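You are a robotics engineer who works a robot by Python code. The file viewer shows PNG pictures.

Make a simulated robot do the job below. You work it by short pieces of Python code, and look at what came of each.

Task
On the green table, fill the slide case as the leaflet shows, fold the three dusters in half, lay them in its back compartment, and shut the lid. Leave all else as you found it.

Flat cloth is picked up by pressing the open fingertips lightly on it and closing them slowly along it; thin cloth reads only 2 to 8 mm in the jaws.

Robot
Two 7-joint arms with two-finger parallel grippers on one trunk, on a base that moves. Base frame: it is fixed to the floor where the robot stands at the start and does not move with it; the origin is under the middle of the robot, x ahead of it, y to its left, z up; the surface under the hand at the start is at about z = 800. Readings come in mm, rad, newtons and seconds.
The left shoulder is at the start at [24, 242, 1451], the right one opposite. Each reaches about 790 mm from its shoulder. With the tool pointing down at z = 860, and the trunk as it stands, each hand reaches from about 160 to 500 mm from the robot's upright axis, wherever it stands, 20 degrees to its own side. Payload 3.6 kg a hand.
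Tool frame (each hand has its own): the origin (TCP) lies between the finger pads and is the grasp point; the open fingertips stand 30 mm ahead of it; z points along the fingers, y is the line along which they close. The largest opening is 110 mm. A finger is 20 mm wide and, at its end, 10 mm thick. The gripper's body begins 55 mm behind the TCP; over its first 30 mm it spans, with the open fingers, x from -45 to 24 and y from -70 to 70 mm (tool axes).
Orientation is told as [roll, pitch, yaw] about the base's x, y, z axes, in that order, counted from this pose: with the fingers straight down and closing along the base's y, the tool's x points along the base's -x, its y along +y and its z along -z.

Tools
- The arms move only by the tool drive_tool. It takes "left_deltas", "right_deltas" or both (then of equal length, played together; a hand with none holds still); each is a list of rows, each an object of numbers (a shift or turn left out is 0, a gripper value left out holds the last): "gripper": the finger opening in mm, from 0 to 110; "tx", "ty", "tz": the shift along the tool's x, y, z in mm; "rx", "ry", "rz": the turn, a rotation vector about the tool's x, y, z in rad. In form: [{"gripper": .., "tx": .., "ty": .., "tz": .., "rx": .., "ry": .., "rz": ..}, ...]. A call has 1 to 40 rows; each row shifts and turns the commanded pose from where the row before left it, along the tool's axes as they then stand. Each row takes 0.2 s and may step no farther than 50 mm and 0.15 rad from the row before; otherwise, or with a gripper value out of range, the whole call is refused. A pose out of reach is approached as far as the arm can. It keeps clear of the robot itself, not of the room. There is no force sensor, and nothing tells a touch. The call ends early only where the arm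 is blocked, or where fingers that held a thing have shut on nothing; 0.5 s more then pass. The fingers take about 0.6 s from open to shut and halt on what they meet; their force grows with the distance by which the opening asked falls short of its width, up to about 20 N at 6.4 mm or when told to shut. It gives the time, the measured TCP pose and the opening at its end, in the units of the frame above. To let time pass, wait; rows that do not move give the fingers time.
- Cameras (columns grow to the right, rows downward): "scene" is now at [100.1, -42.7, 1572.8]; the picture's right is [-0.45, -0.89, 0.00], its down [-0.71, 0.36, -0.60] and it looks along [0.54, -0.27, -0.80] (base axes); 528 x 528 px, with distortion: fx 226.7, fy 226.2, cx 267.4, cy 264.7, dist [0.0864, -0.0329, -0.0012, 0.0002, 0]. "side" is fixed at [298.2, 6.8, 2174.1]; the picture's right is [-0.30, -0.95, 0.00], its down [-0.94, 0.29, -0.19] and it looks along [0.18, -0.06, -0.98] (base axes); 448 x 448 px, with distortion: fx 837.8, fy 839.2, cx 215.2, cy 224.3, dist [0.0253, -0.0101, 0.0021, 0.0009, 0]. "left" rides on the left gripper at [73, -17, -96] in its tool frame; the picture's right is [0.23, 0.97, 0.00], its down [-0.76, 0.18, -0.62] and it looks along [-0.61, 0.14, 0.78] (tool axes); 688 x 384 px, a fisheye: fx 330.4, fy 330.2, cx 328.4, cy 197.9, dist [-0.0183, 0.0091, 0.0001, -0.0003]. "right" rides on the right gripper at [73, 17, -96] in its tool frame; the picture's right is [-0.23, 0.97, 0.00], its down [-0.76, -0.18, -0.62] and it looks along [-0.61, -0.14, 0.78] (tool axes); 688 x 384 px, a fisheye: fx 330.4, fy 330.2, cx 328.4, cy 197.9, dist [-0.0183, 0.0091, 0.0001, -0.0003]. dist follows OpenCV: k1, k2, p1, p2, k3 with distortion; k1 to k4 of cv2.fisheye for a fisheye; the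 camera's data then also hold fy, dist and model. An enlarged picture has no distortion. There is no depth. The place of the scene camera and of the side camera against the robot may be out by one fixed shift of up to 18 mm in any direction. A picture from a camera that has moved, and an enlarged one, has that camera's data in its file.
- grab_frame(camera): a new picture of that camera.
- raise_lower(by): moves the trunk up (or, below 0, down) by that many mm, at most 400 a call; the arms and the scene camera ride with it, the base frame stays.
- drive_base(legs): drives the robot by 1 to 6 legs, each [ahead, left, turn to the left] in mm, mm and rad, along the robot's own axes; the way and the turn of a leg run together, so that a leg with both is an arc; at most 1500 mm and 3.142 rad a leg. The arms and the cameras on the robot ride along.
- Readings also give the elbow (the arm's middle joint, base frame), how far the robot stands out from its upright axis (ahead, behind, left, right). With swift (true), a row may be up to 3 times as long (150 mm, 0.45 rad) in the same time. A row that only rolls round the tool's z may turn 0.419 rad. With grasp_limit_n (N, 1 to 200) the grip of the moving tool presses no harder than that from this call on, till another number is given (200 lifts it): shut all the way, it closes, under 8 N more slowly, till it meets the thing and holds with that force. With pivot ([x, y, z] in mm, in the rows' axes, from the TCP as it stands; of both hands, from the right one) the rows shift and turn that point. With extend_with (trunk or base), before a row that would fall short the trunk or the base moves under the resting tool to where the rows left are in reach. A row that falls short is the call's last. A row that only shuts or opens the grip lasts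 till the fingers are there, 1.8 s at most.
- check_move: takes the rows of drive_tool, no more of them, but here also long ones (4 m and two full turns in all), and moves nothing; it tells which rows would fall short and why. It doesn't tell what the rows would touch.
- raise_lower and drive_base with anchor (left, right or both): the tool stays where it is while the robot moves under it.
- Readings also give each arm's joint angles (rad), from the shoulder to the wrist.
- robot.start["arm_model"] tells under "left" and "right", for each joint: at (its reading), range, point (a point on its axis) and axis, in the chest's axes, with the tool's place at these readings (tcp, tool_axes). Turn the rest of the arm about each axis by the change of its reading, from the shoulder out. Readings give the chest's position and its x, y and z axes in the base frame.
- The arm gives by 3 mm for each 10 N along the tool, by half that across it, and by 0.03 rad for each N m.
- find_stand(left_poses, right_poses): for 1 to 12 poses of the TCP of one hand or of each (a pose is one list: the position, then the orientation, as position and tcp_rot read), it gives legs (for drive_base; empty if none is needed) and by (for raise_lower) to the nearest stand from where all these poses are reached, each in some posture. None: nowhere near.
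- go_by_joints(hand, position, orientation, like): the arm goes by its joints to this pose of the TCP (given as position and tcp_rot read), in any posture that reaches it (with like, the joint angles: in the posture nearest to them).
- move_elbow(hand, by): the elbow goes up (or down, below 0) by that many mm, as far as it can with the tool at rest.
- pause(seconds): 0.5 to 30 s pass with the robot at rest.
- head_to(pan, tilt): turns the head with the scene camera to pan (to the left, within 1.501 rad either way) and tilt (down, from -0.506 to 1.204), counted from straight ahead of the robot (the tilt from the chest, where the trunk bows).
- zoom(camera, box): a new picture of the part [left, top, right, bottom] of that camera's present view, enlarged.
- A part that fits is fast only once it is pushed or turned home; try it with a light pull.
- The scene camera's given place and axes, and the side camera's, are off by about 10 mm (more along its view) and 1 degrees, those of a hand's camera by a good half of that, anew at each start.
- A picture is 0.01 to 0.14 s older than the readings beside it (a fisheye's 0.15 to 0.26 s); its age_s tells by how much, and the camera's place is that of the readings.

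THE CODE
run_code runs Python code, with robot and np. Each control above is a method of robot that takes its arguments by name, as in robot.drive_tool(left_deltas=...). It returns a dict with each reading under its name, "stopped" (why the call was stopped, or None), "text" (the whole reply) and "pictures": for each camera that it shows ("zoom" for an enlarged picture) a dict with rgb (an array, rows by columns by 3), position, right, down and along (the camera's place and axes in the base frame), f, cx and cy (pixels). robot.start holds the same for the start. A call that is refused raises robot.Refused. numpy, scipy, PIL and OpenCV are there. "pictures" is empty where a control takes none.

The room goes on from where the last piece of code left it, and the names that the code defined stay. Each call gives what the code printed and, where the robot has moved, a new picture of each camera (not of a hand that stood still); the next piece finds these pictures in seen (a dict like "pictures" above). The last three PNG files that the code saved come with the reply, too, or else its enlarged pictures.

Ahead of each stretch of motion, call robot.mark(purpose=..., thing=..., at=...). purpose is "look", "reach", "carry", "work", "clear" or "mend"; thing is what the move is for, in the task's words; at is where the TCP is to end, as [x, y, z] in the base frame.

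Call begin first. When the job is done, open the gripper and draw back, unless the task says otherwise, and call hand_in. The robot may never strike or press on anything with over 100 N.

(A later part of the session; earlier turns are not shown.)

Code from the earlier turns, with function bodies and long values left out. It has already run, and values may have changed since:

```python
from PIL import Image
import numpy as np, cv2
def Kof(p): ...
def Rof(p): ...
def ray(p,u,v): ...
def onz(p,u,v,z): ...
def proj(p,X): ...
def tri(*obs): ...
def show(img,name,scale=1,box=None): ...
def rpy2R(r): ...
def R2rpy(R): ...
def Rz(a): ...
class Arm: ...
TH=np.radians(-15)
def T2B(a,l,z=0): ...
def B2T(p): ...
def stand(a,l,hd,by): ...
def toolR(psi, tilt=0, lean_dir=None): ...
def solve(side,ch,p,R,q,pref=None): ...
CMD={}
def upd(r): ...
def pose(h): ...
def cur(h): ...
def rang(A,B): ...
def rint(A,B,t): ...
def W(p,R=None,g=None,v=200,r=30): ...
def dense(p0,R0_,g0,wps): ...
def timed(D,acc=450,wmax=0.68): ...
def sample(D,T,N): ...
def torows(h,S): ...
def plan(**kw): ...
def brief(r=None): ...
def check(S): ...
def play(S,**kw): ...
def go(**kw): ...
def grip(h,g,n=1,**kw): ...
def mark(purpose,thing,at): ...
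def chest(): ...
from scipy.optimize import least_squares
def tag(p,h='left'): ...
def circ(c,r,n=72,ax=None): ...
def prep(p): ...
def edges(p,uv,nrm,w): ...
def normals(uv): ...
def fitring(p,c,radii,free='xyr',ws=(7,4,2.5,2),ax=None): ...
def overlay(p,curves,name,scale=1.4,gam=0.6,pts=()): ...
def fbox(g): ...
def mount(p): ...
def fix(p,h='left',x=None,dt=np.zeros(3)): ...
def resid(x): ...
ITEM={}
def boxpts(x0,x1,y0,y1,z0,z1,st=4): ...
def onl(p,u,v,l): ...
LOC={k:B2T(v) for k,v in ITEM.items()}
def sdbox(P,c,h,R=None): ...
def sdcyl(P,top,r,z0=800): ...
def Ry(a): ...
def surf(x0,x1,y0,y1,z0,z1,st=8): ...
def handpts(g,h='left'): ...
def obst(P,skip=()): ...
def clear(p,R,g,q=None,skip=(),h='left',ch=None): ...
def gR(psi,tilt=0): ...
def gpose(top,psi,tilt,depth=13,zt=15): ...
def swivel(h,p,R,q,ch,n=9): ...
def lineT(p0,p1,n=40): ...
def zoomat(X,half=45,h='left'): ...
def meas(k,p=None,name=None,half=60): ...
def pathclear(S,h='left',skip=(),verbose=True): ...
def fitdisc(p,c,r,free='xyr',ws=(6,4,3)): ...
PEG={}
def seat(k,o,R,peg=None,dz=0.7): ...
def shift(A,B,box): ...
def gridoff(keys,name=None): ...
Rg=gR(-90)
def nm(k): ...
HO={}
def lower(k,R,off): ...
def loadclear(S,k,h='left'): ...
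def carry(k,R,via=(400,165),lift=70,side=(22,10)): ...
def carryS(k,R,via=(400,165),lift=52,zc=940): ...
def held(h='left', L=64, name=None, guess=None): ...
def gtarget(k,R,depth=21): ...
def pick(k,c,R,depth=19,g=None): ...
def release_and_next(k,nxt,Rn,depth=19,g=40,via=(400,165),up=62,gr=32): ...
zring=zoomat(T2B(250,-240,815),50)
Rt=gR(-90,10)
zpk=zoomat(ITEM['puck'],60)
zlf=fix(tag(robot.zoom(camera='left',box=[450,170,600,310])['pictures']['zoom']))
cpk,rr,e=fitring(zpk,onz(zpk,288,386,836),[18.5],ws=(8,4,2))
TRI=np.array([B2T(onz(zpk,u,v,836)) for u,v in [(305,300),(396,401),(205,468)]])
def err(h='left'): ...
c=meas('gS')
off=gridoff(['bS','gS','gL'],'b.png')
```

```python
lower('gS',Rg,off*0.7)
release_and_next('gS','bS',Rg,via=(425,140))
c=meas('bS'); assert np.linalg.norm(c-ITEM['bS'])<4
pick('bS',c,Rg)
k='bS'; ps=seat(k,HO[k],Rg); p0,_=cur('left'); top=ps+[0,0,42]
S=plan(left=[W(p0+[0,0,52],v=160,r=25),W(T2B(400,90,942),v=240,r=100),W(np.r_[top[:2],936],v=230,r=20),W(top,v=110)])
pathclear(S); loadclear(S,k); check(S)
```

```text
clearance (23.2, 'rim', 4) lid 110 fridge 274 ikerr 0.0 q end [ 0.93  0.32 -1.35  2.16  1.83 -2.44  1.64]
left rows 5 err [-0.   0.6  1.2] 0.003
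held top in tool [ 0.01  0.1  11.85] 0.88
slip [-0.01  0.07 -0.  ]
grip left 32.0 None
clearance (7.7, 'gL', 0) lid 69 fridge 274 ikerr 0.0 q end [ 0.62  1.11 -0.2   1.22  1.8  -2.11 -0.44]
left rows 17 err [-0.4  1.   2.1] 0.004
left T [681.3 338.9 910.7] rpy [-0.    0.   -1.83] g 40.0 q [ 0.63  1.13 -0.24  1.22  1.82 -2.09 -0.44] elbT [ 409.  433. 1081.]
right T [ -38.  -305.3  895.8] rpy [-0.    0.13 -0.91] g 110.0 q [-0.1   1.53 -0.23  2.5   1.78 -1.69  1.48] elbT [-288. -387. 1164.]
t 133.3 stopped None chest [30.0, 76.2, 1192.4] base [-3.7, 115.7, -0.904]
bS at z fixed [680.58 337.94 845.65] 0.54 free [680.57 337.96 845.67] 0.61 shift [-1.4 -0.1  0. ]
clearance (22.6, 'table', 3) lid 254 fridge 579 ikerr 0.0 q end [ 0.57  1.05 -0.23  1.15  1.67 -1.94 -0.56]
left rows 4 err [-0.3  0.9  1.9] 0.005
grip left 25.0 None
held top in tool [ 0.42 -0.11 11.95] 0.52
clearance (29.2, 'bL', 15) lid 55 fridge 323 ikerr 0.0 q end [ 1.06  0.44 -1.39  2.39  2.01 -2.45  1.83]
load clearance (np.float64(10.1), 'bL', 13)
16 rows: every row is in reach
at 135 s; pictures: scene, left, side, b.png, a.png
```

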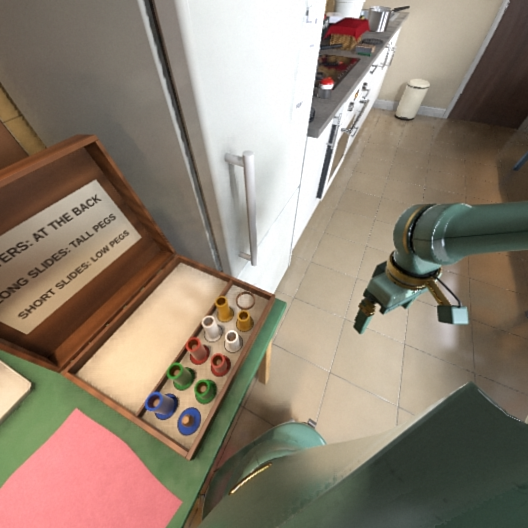

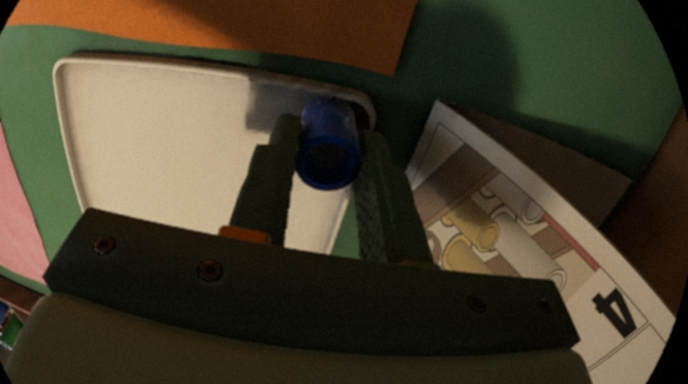

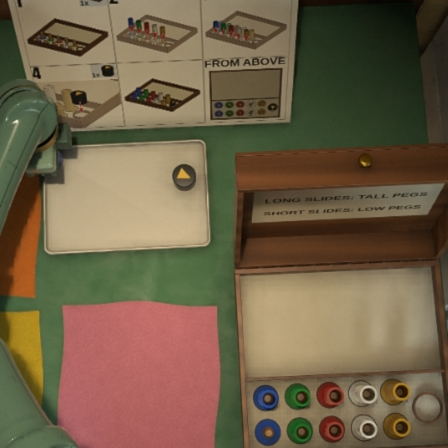

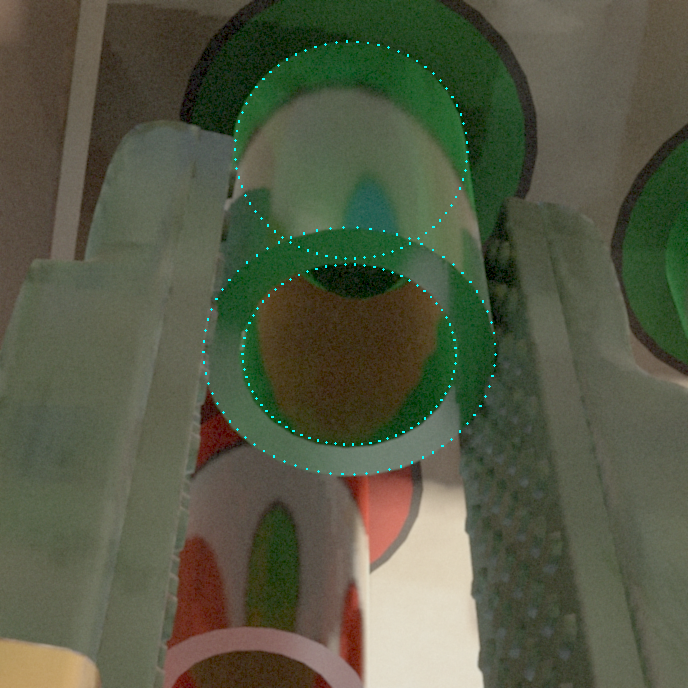

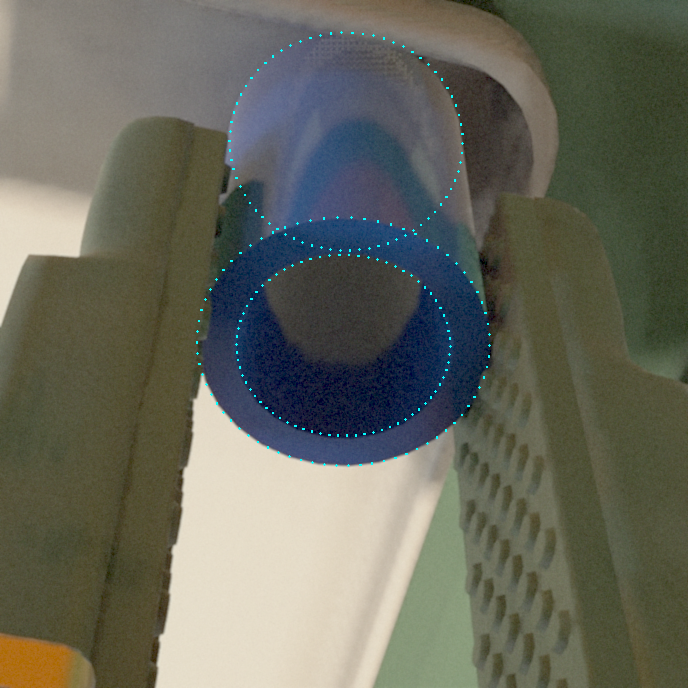

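```python
mark('carry',nm('bS'),ps)
r=play(S); brief()
off=gridoff(['bS','bL'],'b.png')
# leaflet's top view, rectified by the four outer discs
zlf2=robot.zoom(camera='side', box=[205,62,290,125])['pictures']['zoom']
src=np.float32([[924-688,165],[982-688,218],[768-688,312],[809-688,361]]); dst=np.float32([[100,300],[100,196],[500,300],[500,196]])
H=cv2.getPerspectiveTransform(src,dst); im=cv2.warpPerspective(zlf['rgb'],H,(720,400),flags=cv2.INTER_CUBIC)
show(np.clip(255*(im/255.)**0.6,0,255),'c.png',1.5); show(zlf2['rgb'],'a.png',2)
```

```text
left rows 16 err [-1.3  0.5  1. ] 0.003
left T [224.5  11.4 906.4] rpy [-0.    0.   -1.83] g 25.0 q [ 1.07  0.44 -1.4   2.4   2.02 -2.44  1.83] elbT [ 424.  205. 1017.]
right T [ -38.2 -305.3  895.8] rpy [-0.    0.13 -0.91] g 110.0 q [-0.1   1.53 -0.23  2.5   1.78 -1.69  1.48] elbT [-288. -387. 1164.]
t 138.7 stopped None chest [29.6, 76.2, 1192.4] base [-3.7, 115.7, -0.904]
grid offset [-1.23 -0.51  0.  ] n 52 res 0.42
at 139 s; pictures: scene, left, side, b.png, c.png, a.png
```

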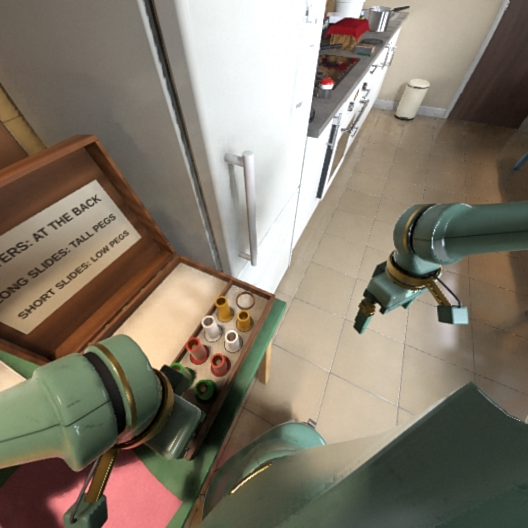

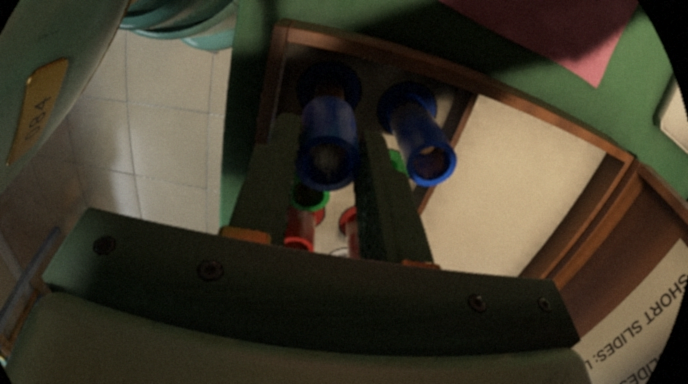

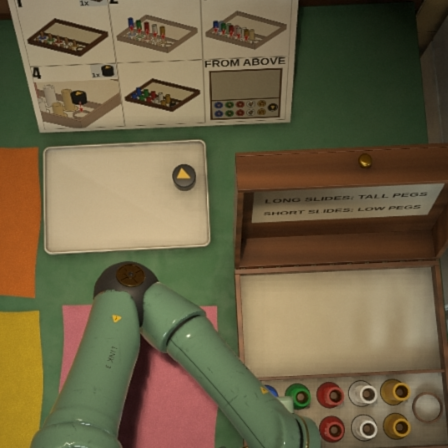

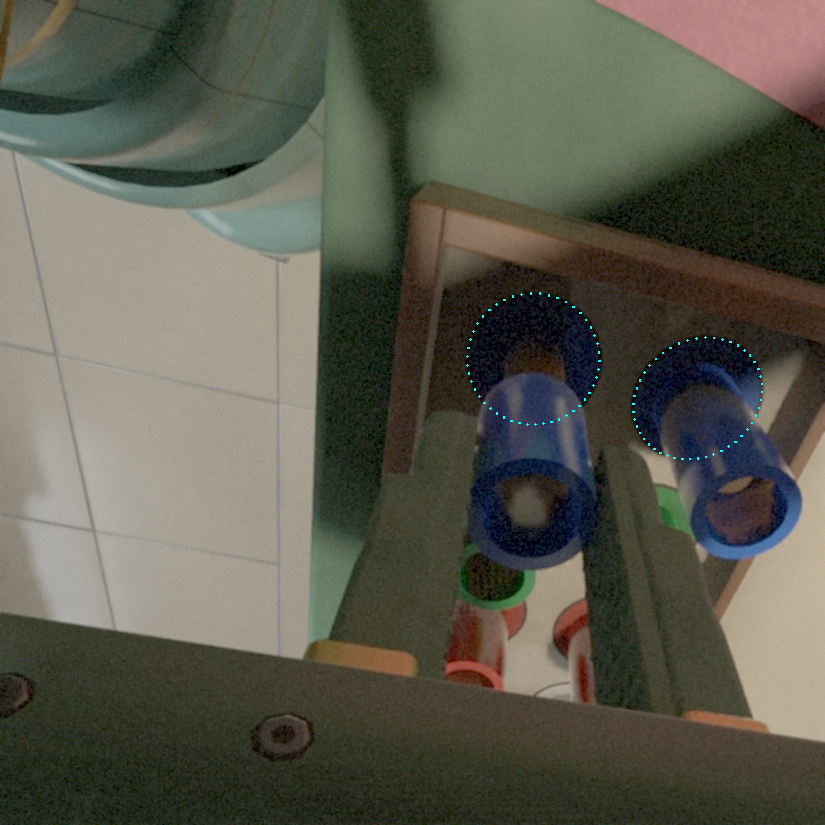

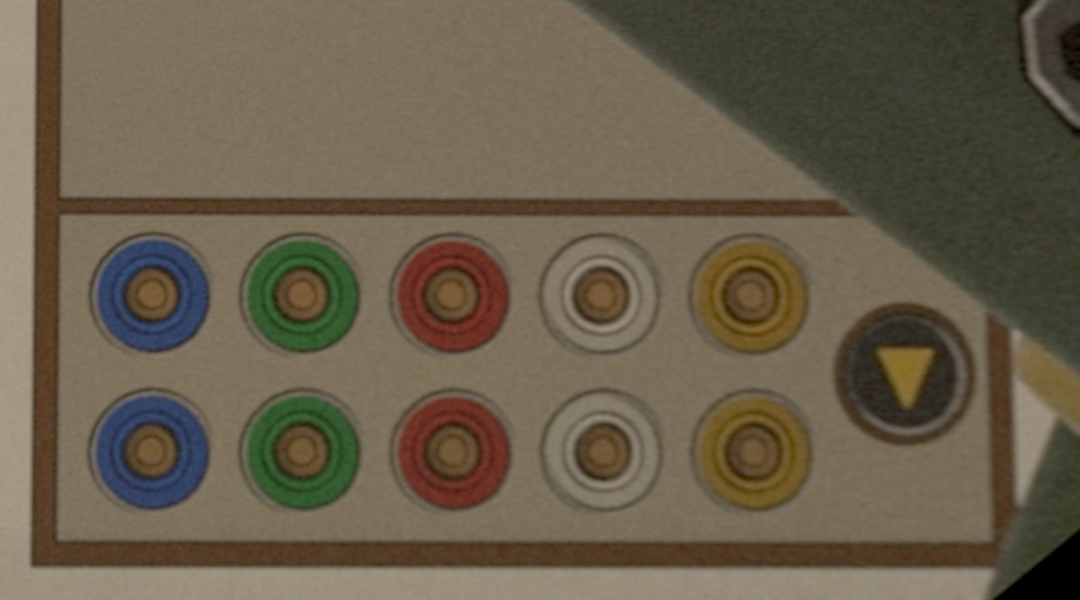

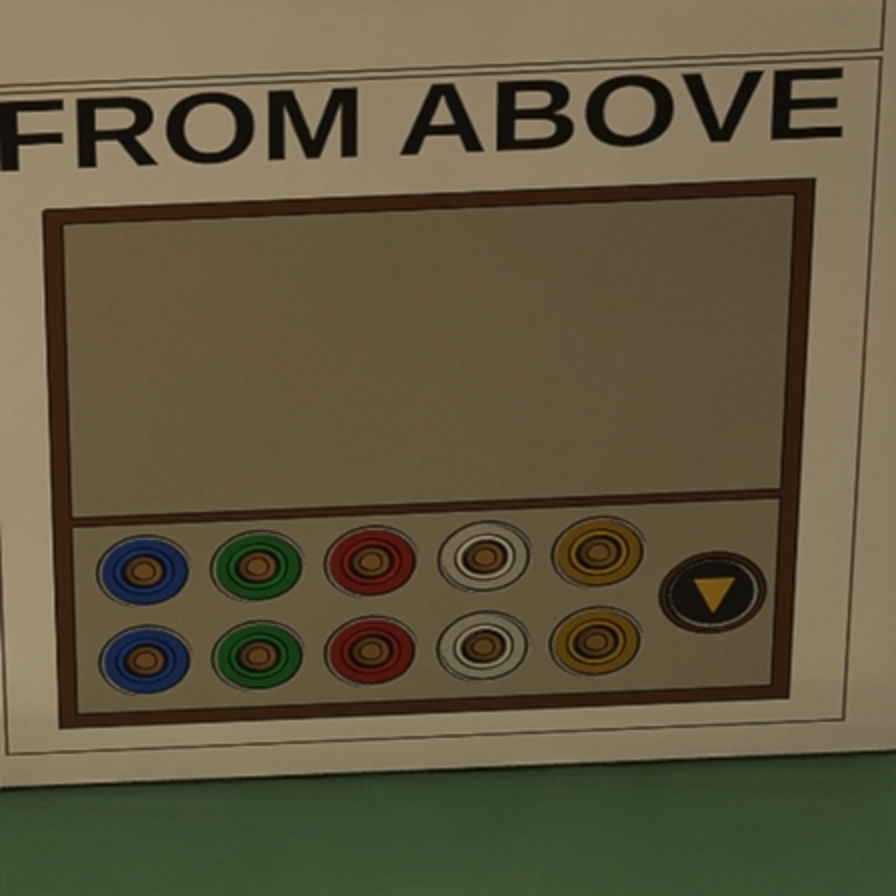

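```python
lower('bS',Rg,off*0.5)
ITEM['puck']=cpk; LOC['puck']=B2T(cpk)
Rp=gR(-27)
p0,R=cur('left'); LOC['bS']=B2T(PEG['bS']+[0,0,41.7])
mark('clear',nm('bS'),p0+[0,0,60]); grip('left',32)
pg=gtarget('puck',Rp,16); mark('reach','black piece',pg)
S=plan(left=[W(p0+[0,0,66],v=150,r=18),W(T2B(370,70,935),gR(-75),g=50,v=240,r=60),W(T2B(470,160,925),gR(-55),g=56,v=240,r=70),W(pg+[0,0,52],Rp,g=56,v=240)])
m=pathclear(S,skip=['bS']); check(S); assert m>4
r=play(S); brief()
zpk2=zoomat(ITEM['puck'],60)
c2,rr,e=fitring(zpk2,ITEM['puck'],[18.8],ws=(14,8,4,2)); print('puck',B2T(c2),rr,e)
print('tri',tri((zpk,*proj(zpk,cpk)[0]),(zpk2,*proj(zpk2,c2)[0])))
overlay(zpk2,[circ(c2,rr[0]),circ(np.r_[c2[:2],804],rr[0])],'a.png',1.0,0.45)
```

```text
clearance (19.1, 'rim', 4) lid 137 fridge 323 ikerr 0.0 q end [ 0.88  0.45 -1.36  2.33  1.82 -2.45  1.69]
left rows 5 err [-0.4  0.4  1.2] 0.004
held top in tool [ 0.19 -0.01 11.95] 0.82
slip [-0.23  0.09 -0.  ]
grip left 32.0 None
clearance (8.6, 'bL', 0) lid 22 fridge 323 ikerr 0.0 q end [ 0.97  0.86 -0.69  1.4   1.82 -2.15  1.21]
14 rows: every row is in reach
left rows 14 err [-1.2  0.2  1.3] 0.006
left T [634.9 123.7 903.3] rpy [ 0.    0.01 -0.73] g 56.8 q [ 0.99  0.88 -0.73  1.41  1.84 -2.14  1.21] elbT [ 446.  340. 1065.]
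right T [ -38.  -305.3  895.8] rpy [-0.    0.13 -0.91] g 110.0 q [-0.1   1.53 -0.23  2.5   1.78 -1.69  1.48] elbT [-289. -387. 1164.]
t 143.8 stopped None chest [30.0, 76.0, 1192.6] base [-3.7, 115.7, -0.904]
puck [635.91 123.64 836.  ] [19.33] 0.2856164150922357
tri (array([646.51, -45.27, 835.56]), [0.1, 0.1])
at 144 s; pictures: scene, left, side, b.png, a.png
```

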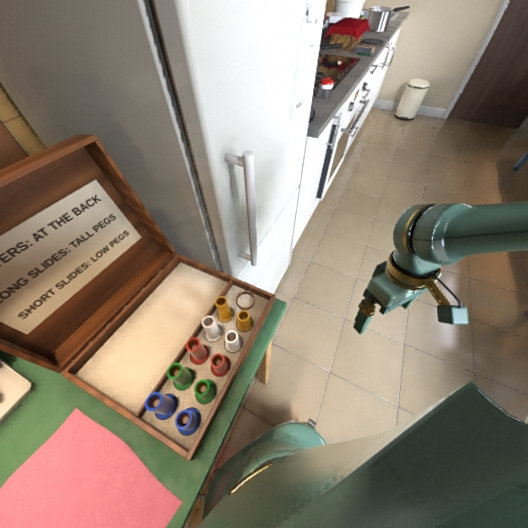

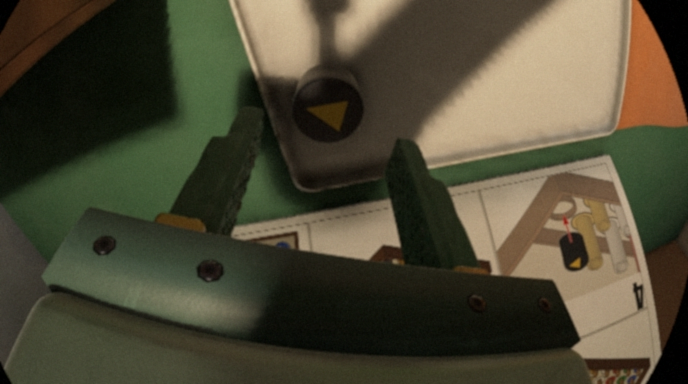

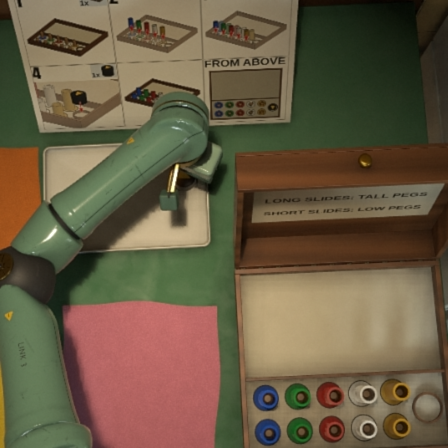

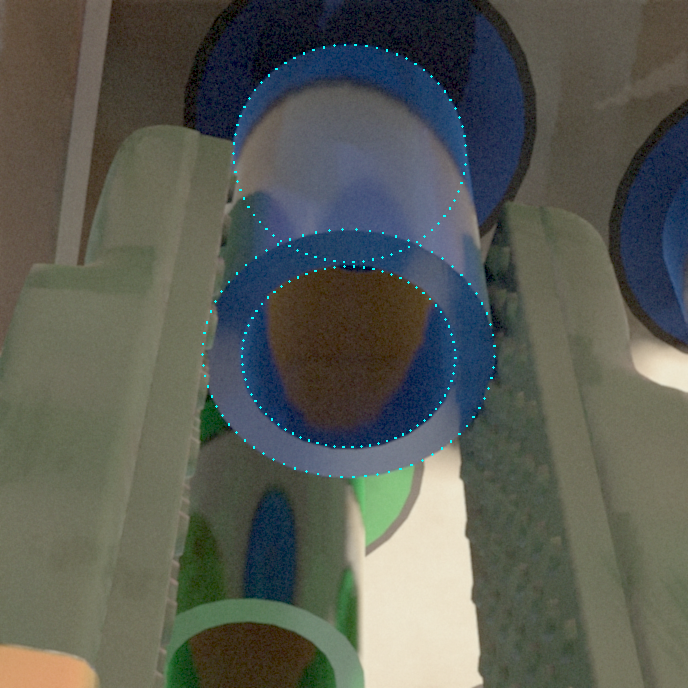

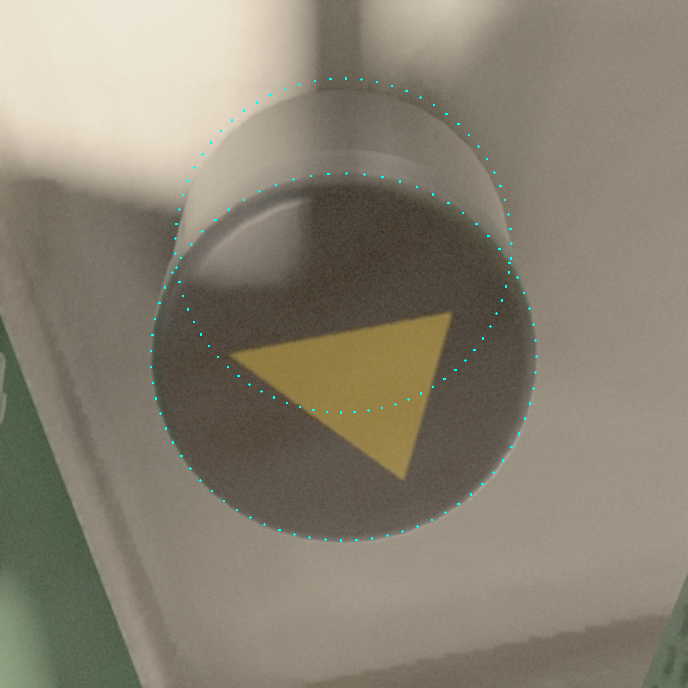

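```python
T2=np.array([B2T(onz(zpk2,u,v,836)) for u,v in [(230,355),(452,312),(404,481)]]); v=T2[0]-(T2[1]+T2[2])/2; print('arrow',np.degrees(np.arctan2(v[1],v[0])),[np.linalg.norm(T2[i]-T2[i-1]).round(1) for i in range(3)])
ITEM['puck']=np.r_[c2[:2],835.7]; pg=gtarget('puck',Rp,16)
S=plan(left=[W(pg+[0,0,22],Rp,v=110,r=8),W(pg,v=80)]); assert pathclear(S,skip=['puck'])>3
play(S); grip('left',0); brief(); del LOC['puck']
t,R=pose('left'); zh=zoomat(ITEM['puck'],95)
c3,rr,e=fitring(zh,ITEM['puck']+[0,0,0.5],[19.1],free='xy',ws=(14,8,4,2)); HO['puck']=R.T@(c3-t); print('held',HO['puck'],e)
overlay(zh,[circ(c3,19.1),circ(c3-[0,0,32],18.3)],'a.png',1.2,0.45)
overlay(zring,[circ(T2B(250,-239.6,819),20.3),circ(T2B(250,-239.6,819),23.3),circ(T2B(250,-239.6,809),20.3)],'b.png',1.2,0.6)
```

```text
arrow -117.47616757942933 [np.float64(22.5), np.float64(22.5), np.float64(18.8)]
clearance (15.7, 'table', 3) lid 36 fridge 404 ikerr 0.0 q end [ 0.9   0.82 -0.71  1.32  1.67 -1.98  1.08]
left rows 4 err [-0.7  1.   1.2] 0.006
grip left 37.6 None
left T [635.2 124.2 851.6] rpy [ 0.    0.   -0.73] g 37.6 q [ 0.91  0.83 -0.72  1.33  1.68 -1.98  1.08] elbT [ 437.  336. 1043.]
right T [ -38.  -305.5  895.7] rpy [-0.    0.13 -0.91] g 110.0 q [-0.1   1.53 -0.23  2.5   1.78 -1.69  1.48] elbT [-289. -387. 1164.]
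t 145.9 stopped None chest [29.9, 75.9, 1192.6] base [-3.7, 115.7, -0.904]
held [-0.45 -0.12 15.4 ] 0.29109662524077473
at 146 s; pictures: scene, left, side, a.png, b.png
```

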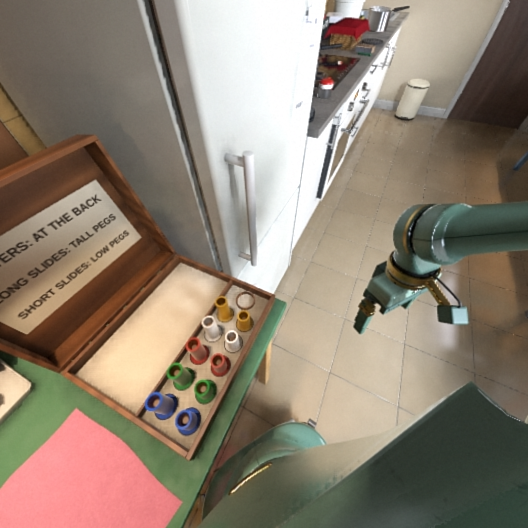

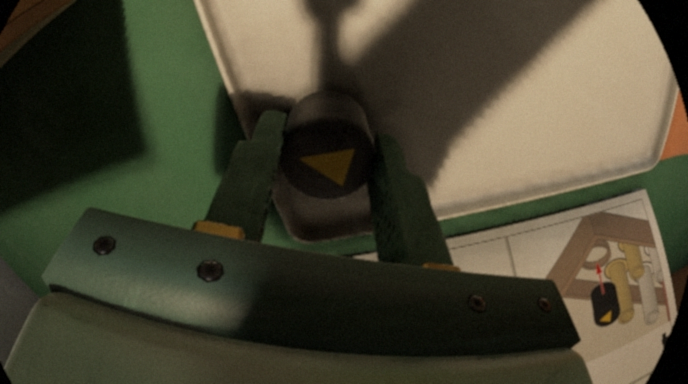

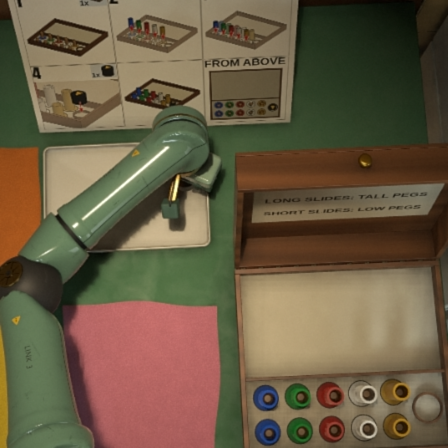

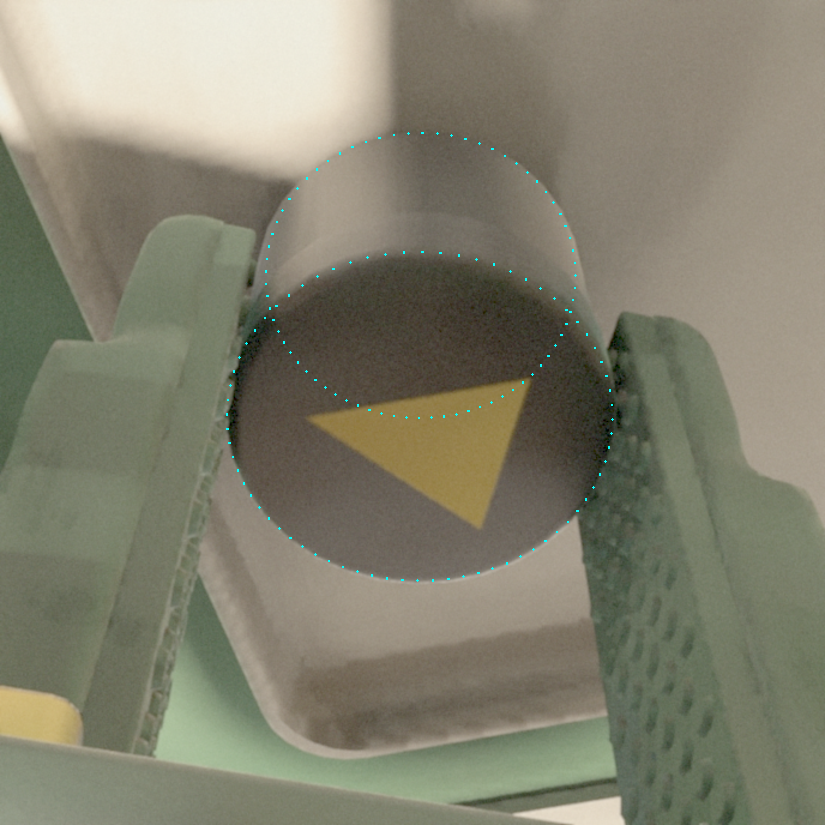

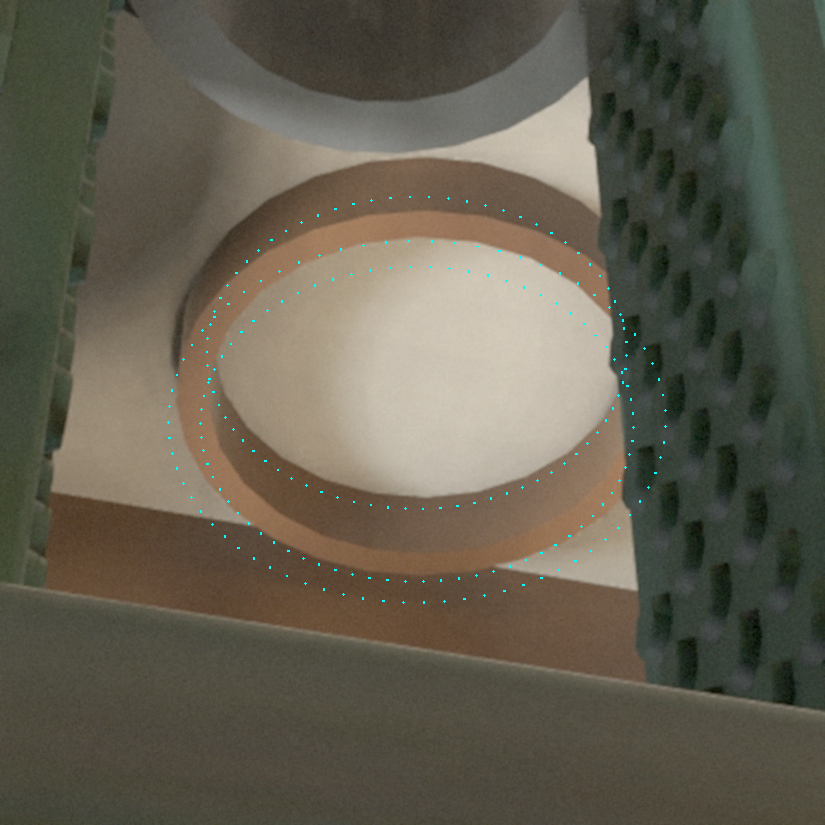

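```python
cr,rr,e=fitring(zring,onz(zring,420/1.2,394/1.2,817),[22.7,19.8],ws=(5,3,2)); print('ring',B2T(cr),rr,e)
RING=np.r_[cr[:2],809.]
Rq=gR(-27-63.0); ps=RING+[0,0,32+0.7]-Rq@HO['puck']; mark('carry','black piece',ps)
p0,R_=cur('left')
S=plan(left=[W(p0+T2B(0,12,48),v=160,r=25),W(T2B(420,160,925),gR(-55),v=240,r=90),W(T2B(330,-150,935),gR(-85),v=240,r=60),W(np.r_[ps[:2],925],Rq,v=200,r=22),W(ps+[0,0,42],v=100)])
m=pathclear(S); m2=loadclear(S,'puck'); check(S); assert m>8 and m2>8
r=play(S); brief()
zr2=zoomat(RING+[0,0,8],90)
overlay(zr2,[circ(RING+[0,0,8],rr[0]),circ(RING+[0,0,8],rr[1]),circ(PEG['yS'],19.6),circ(PEG['yL'],19.6)],'a.png',1.4,0.5)
```

```text
ring [ 250.05 -237.63  817.  ] [23.14 20.08] 0.27795343511112425
clearance (26.2, 'yL', 14) lid 29 fridge 74 ikerr 0.0 q end [ 1.08 -0.23 -1.1   1.28  1.66 -2.39  1.19]
load clearance (np.float64(6.5), 'yL', 15)
18 rows: every row is in reach
Traceback (most recent call last):
  File "code48", line 7, in <module>
    m=pathclear(S); m2=loadclear(S,'puck'); check(S); assert m>8 and m2>8
                                                             ^^^^^^^^^^^^
AssertionError
at 146 s; pictures: scene, side
```

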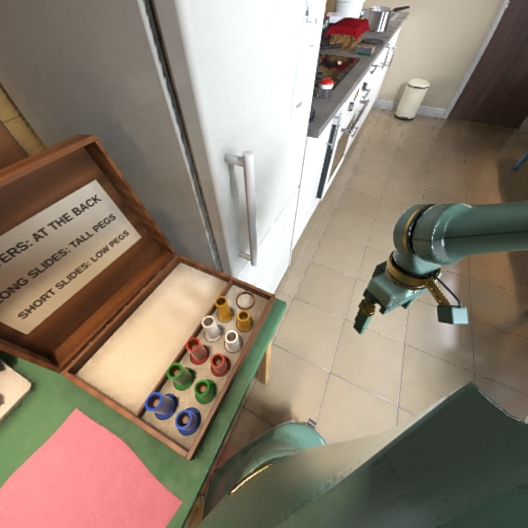

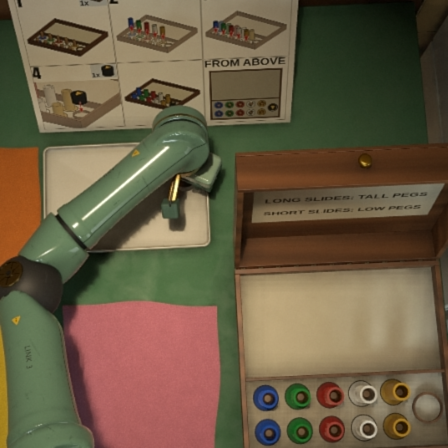

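```python
S=plan(left=[W(p0+T2B(0,12,48),v=160,r=25),W(T2B(420,160,930),gR(-55),v=240,r=90),W(T2B(325,-175,944),gR(-85),v=240,r=60),W(np.r_[ps[:2],938],Rq,v=200,r=22),W(ps+[0,0,40],v=100)])
m=pathclear(S); m2=loadclear(S,'puck'); assert m>8 and m2>8
r=play(S); brief()
zr2=zoomat(RING+[0,0,8],90)
overlay(zr2,[circ(RING+[0,0,8],rr[0]),circ(RING+[0,0,8],rr[1]),circ(PEG['yS'],19.6),circ(PEG['yL'],19.6)],'a.png',1.4,0.5)
```

```text
clearance (28.1, 'yL', 17) lid 30 fridge 74 ikerr 0.0 q end [ 1.07 -0.23 -1.09  1.27  1.65 -2.39  1.18]
load clearance (np.float64(16.2), 'yL', 15)
left rows 18 err [-1.   0.4  1. ] 0.006
left T [ 249.2 -237.1  898.1] rpy [-0.    0.   -1.83] g 37.6 q [ 1.14 -0.2  -1.18  1.28  1.7  -2.3   1.19] elbT [ 323.   38. 1036.]
right T [ -38.  -305.5  895.7] rpy [-0.    0.13 -0.91] g 110.0 q [-0.11  1.53 -0.22  2.5   1.78 -1.69  1.48] elbT [-289. -387. 1164.]
t 150.1 stopped None chest [29.9, 75.9, 1192.5] base [-3.7, 115.7, -0.904]
at 150 s; pictures: scene, left, side, a.png
```

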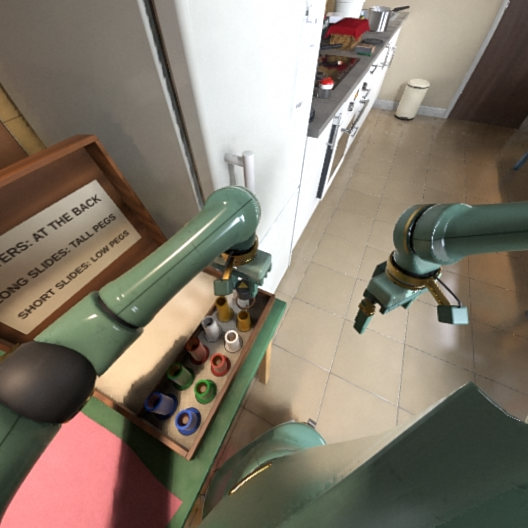

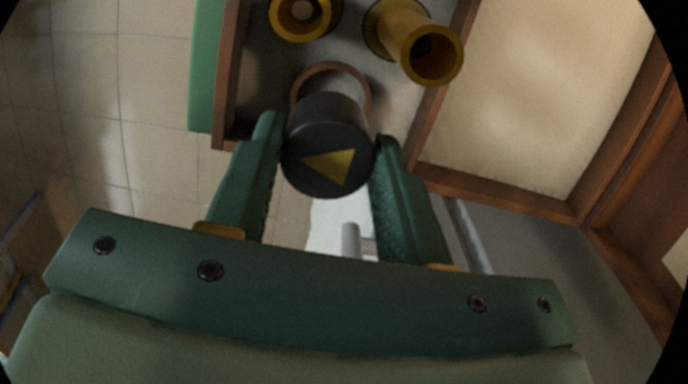

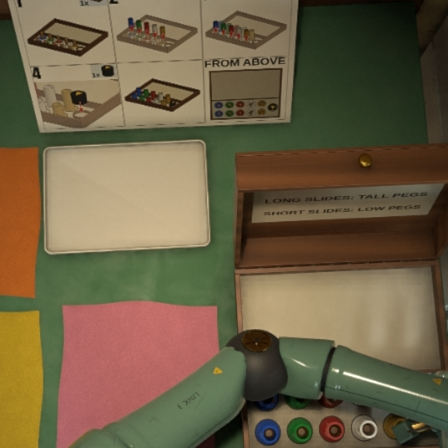

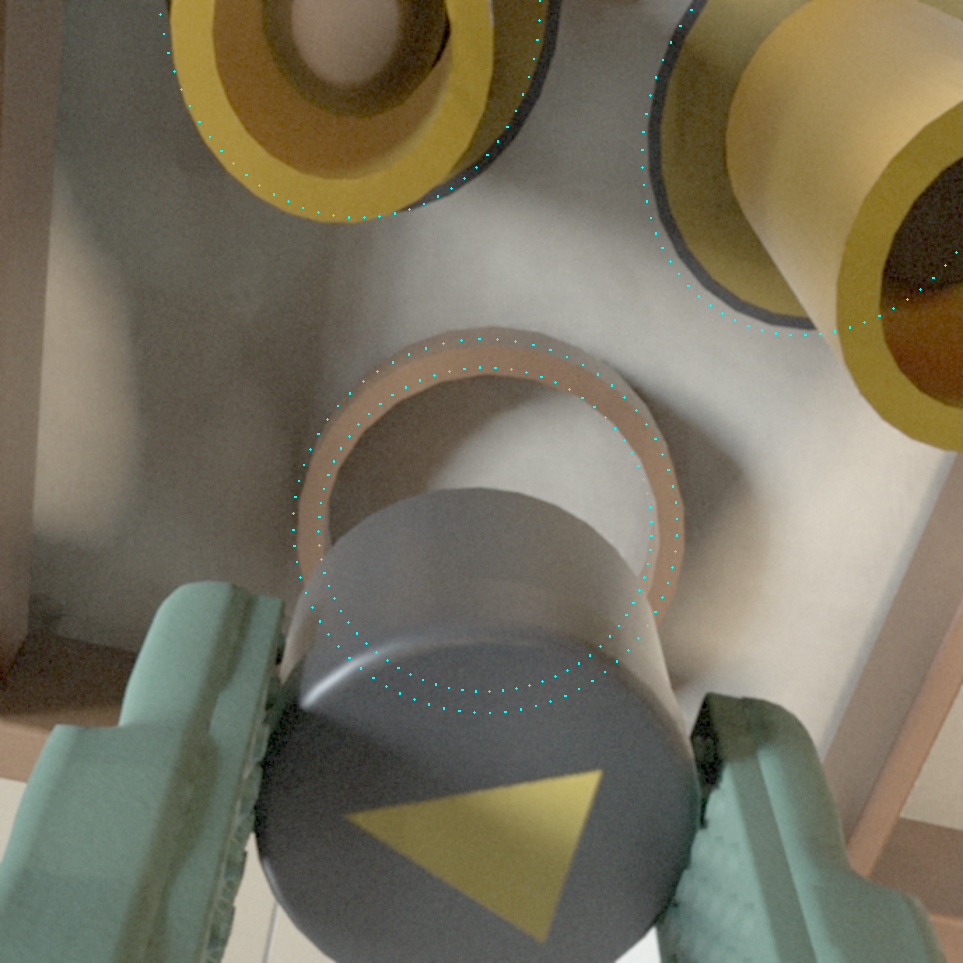

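```python
def fitarc(p,c,radii,a0,a1,ws=(9,5,3,2)):
    c=np.array(c,float); t=TH+np.radians(np.linspace(a0,a1,60)); U=np.c_[np.cos(t),np.sin(t),0*t]; x=c[:2].copy()
    for w in ws:
        E=[]
        for r_ in radii:
            uv=proj(p,np.r_[x,c[2]]+r_*U); n=proj(p,np.r_[x,c[2]]+(r_+.1)*U)-uv; n/=np.linalg.norm(n,axis=1)[:,None]; e,g=edges(p,uv,n,w); E.append((r_,e,n,np.clip(g/0.4,0,1)))
        s=least_squares(lambda x:np.concatenate([((proj(p,np.r_[x,c[2]]+r_*U)-e)*n).sum(1)*g for r_,e,n,g in E]),x,loss='cauchy',f_scale=1); x=s.x
    return np.r_[x,c[2]],float(np.median(np.abs(s.fun)))
cr2,e=fitarc(zr2,RING+[0,0,8],[20.0],-5,185); print('ring',B2T(cr2),e)
t,R=pose('left'); pb,e=fitarc(zr2,t+R@(HO['puck']+[0,0,32]),[18.5],40,140); print('puck bottom',B2T(pb),e,R.T@(pb-t))
dl=cr2-pb; dl[2]=0; print('shift',B2T(dl))
p0,_=cur('left'); tgt=p0+dl; tgt[2]=ps[2]+8+4-1
r=go(left=[W(tgt,v=60)]); brief()
zr3=zoomat(RING+[0,0,15],90)
cr3,e=fitarc(zr3,cr2,[20.0],20,160,ws=(6,3,2)); t,R=pose('left'); pb3=t+R@(HO['puck']+[0,0,32]); print('ring',B2T(cr3),e,'puck',B2T(pb3))
overlay(zr3,[circ(cr3,20),circ(cr3,23.1),circ(pb3,18.5)],'a.png',1.4,0.5)
```

```text
ring [ 251.   -238.05  817.  ] 0.2790131391696695
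puck bottom [ 248.88 -237.65  850.7 ] 0.2888973236013388 [-0.66 -0.19 47.4 ]
shift [ 2.12 -0.4   0.  ]
left rows 3 err [-0.1  0.7  0.8] 0.005
left T [ 252.  -236.9  868.9] rpy [ 0.   -0.   -1.83] g 37.6 q [ 1.09 -0.2  -1.19  1.24  1.59 -2.21  1.08] elbT [ 317.   43. 1022.]
right T [ -38.  -305.5  895.7] rpy [-0.    0.13 -0.91] g 110.0 q [-0.11  1.53 -0.22  2.5   1.78 -1.69  1.48] elbT [-289. -387. 1164.]
t 151.0 stopped None chest [29.9, 75.9, 1192.5] base [-3.7, 115.7, -0.904]
ring [ 251.13 -237.38  817.  ] 0.24788475159603865 puck [ 251.94 -237.58  821.5 ]
at 151 s; pictures: scene, left, side, a.png
```

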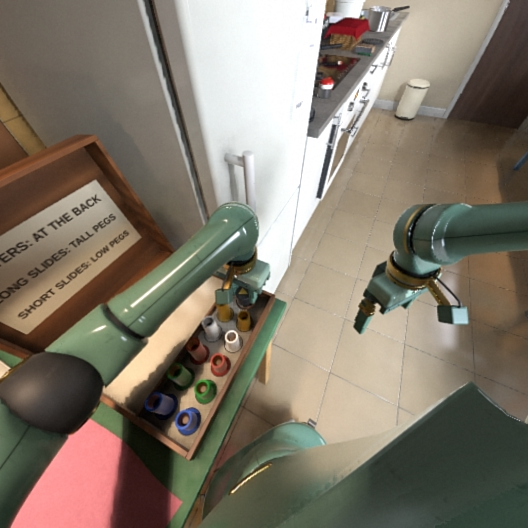

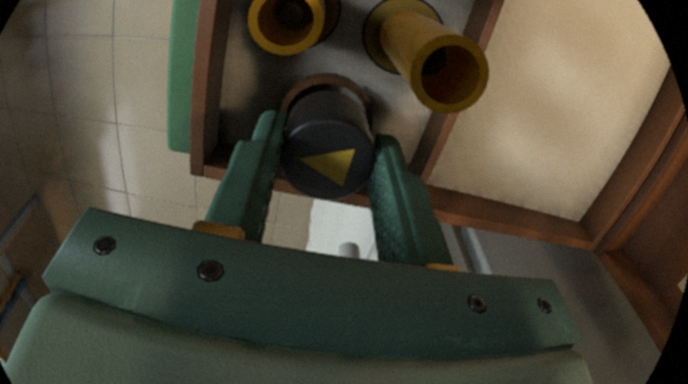

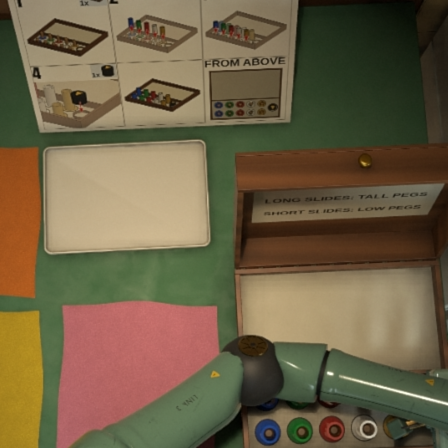

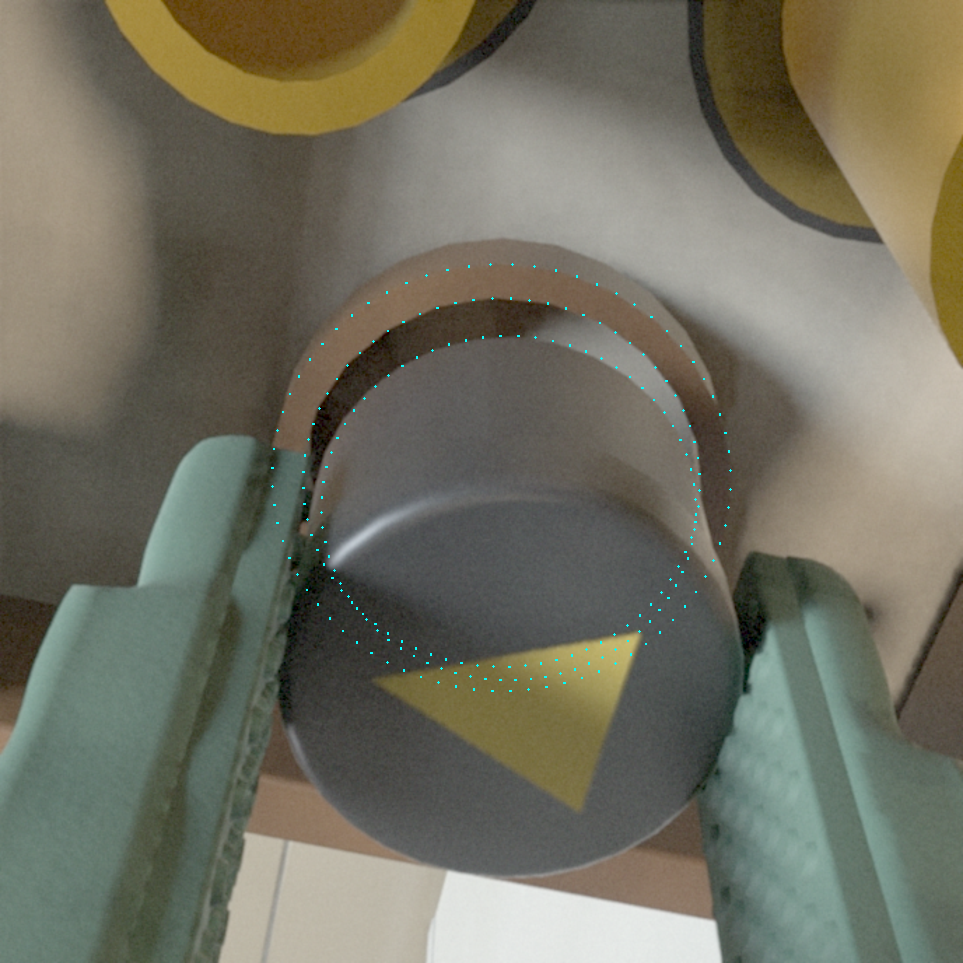

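```python
dl=cr3-pb3; dl[2]=0; p0,_=cur('left')
r=go(left=[W(p0+dl+[0,0,-2.5],v=15,r=0),W(p0+dl+[0,0,-12.3],v=22)]); brief()
zr4=zoomat(RING+[0,0,15],90)
cr4,e=fitarc(zr4,cr3,[23.1],20,160,ws=(6,3,2)); t,R=pose('left'); pb4=t+R@(HO['puck']+[0,0,32]); print('ring',B2T(cr4),e,'puck',B2T(pb4))
overlay(zr4,[circ(cr4,20),circ(cr4,23.1),circ(pb4+[0,0,32],19.1)],'a.png',1.4,0.5)
```

```text
left rows 4 err [-0.4  0.6  0.7] 0.003
left T [ 251.  -236.9  856.5] rpy [ 0.   -0.   -1.83] g 37.6 q [ 1.07 -0.2  -1.2   1.22  1.54 -2.17  1.05] elbT [ 313.   45. 1017.]
right T [ -38.1 -305.5  895.7] rpy [-0.    0.13 -0.91] g 110.0 q [-0.11  1.53 -0.22  2.5   1.78 -1.69  1.48] elbT [-289. -387. 1164.]
t 152.2 stopped None chest [29.9, 75.9, 1192.5] base [-3.7, 115.7, -0.904]
ring [ 250.88 -237.91  817.  ] 0.18793546157344132 puck [ 250.9  -237.46  809.1 ]
at 152 s; pictures: scene, left, side, a.png
```

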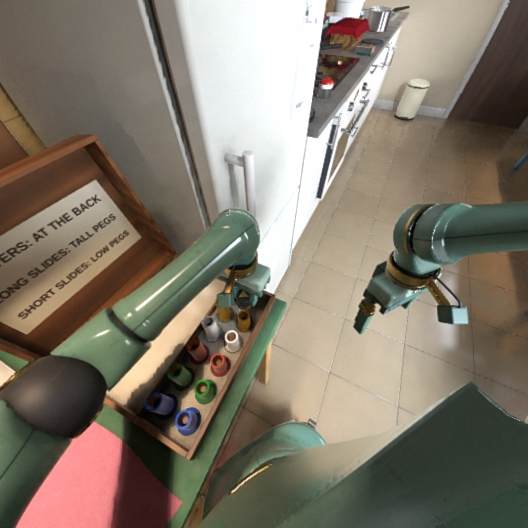

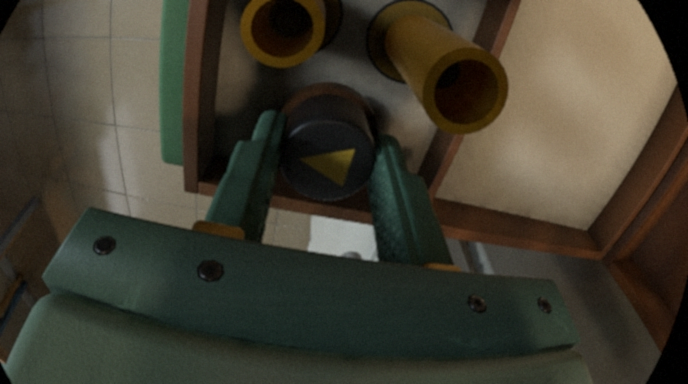

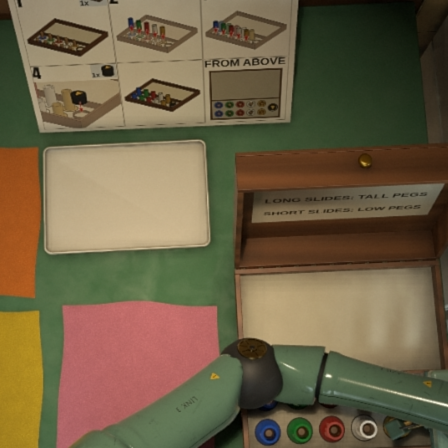

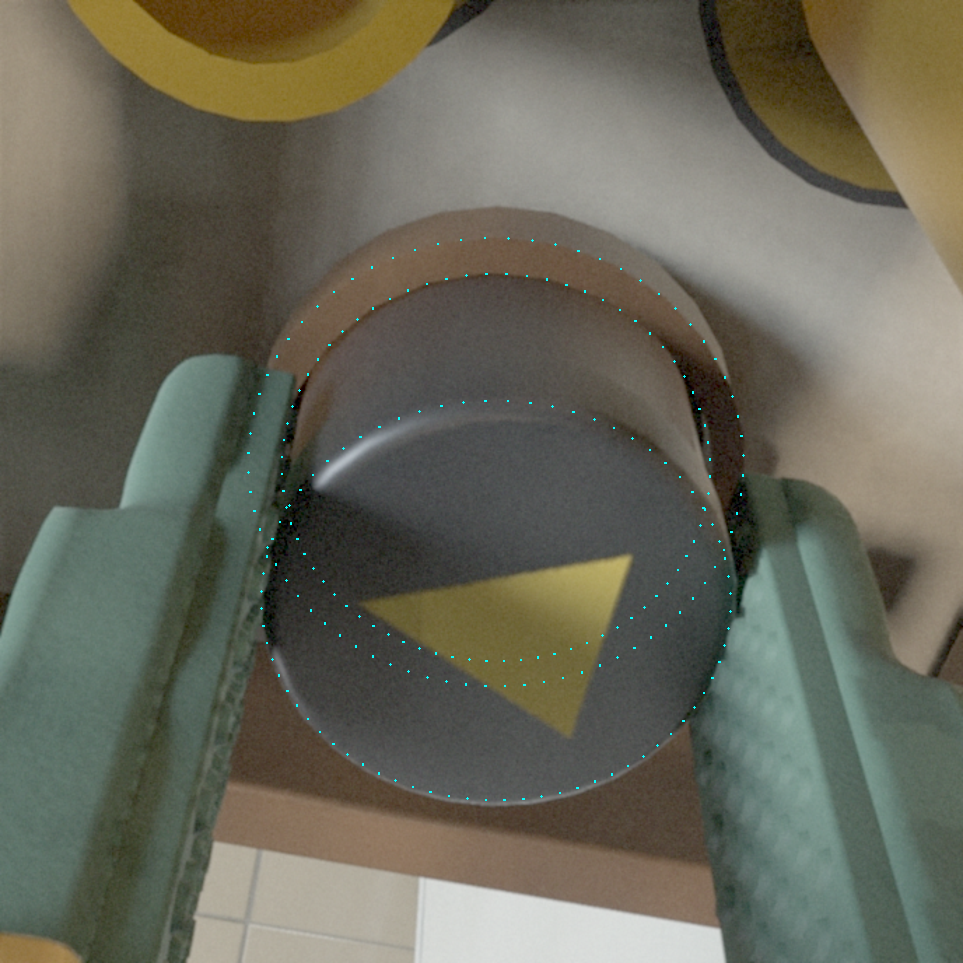

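```python
p0,R=cur('left'); LOC['puck']=B2T(RING+[0,0,32])
mark('clear','black piece',p0+[0,0,65]); grip('left',48)
zchk=zoomat(RING+[0,0,15],90)
TRAY1=T2B(612,355.5,836); mark('reach','tray',TRAY1)
S=plan(left=[W(p0+[0,0,72],v=150,r=18),W(T2B(410,150,935),gR(-55),g=24,v=240,r=100),W(TRAY1+[0,0,50],gR(0),g=22,v=240)])
m=pathclear(S,skip=['puck']); assert m>6
r=play(S); brief()
zt4=fix(tag(robot.zoom(camera='left', box=[200,20,460,240])['pictures']['zoom']))
overlay(zt4,[lineT((530,354,812),(700,354,812)),lineT((530,357,812),(700,357,812))],'a.png',1.2,0.6,pts=[T2B(612,355.5,812)])
zs5=robot.zoom(camera='scene', box=[140,280,280,450])['pictures']['zoom']; show(zs5['rgb'],'b.png',1.8)
```

```text
grip left 47.6 None
clearance (20.5, 'rim', 0) lid 75 fridge 74 ikerr 0.0 q end [ 0.51  1.56 -0.72  1.57  1.97 -1.44  1.06]
left rows 20 err [-0.5  0.9  1.4] 0.006
left T [611.3 356.3 887.4] rpy [ 0.    0.   -0.27] g 23.6 q [ 0.61  1.56 -0.82  1.57  1.98 -1.45  1.06] elbT [ 379.  496. 1178.]
right T [ -37.9 -305.2  895.9] rpy [-0.    0.13 -0.91] g 110.0 q [-0.12  1.53 -0.21  2.5   1.78 -1.69  1.48] elbT [-289. -387. 1164.]
t 157.2 stopped None chest [30.2, 76.2, 1192.3] base [-3.7, 115.7, -0.904]
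at 157 s; pictures: scene, left, side, a.png, b.png
```

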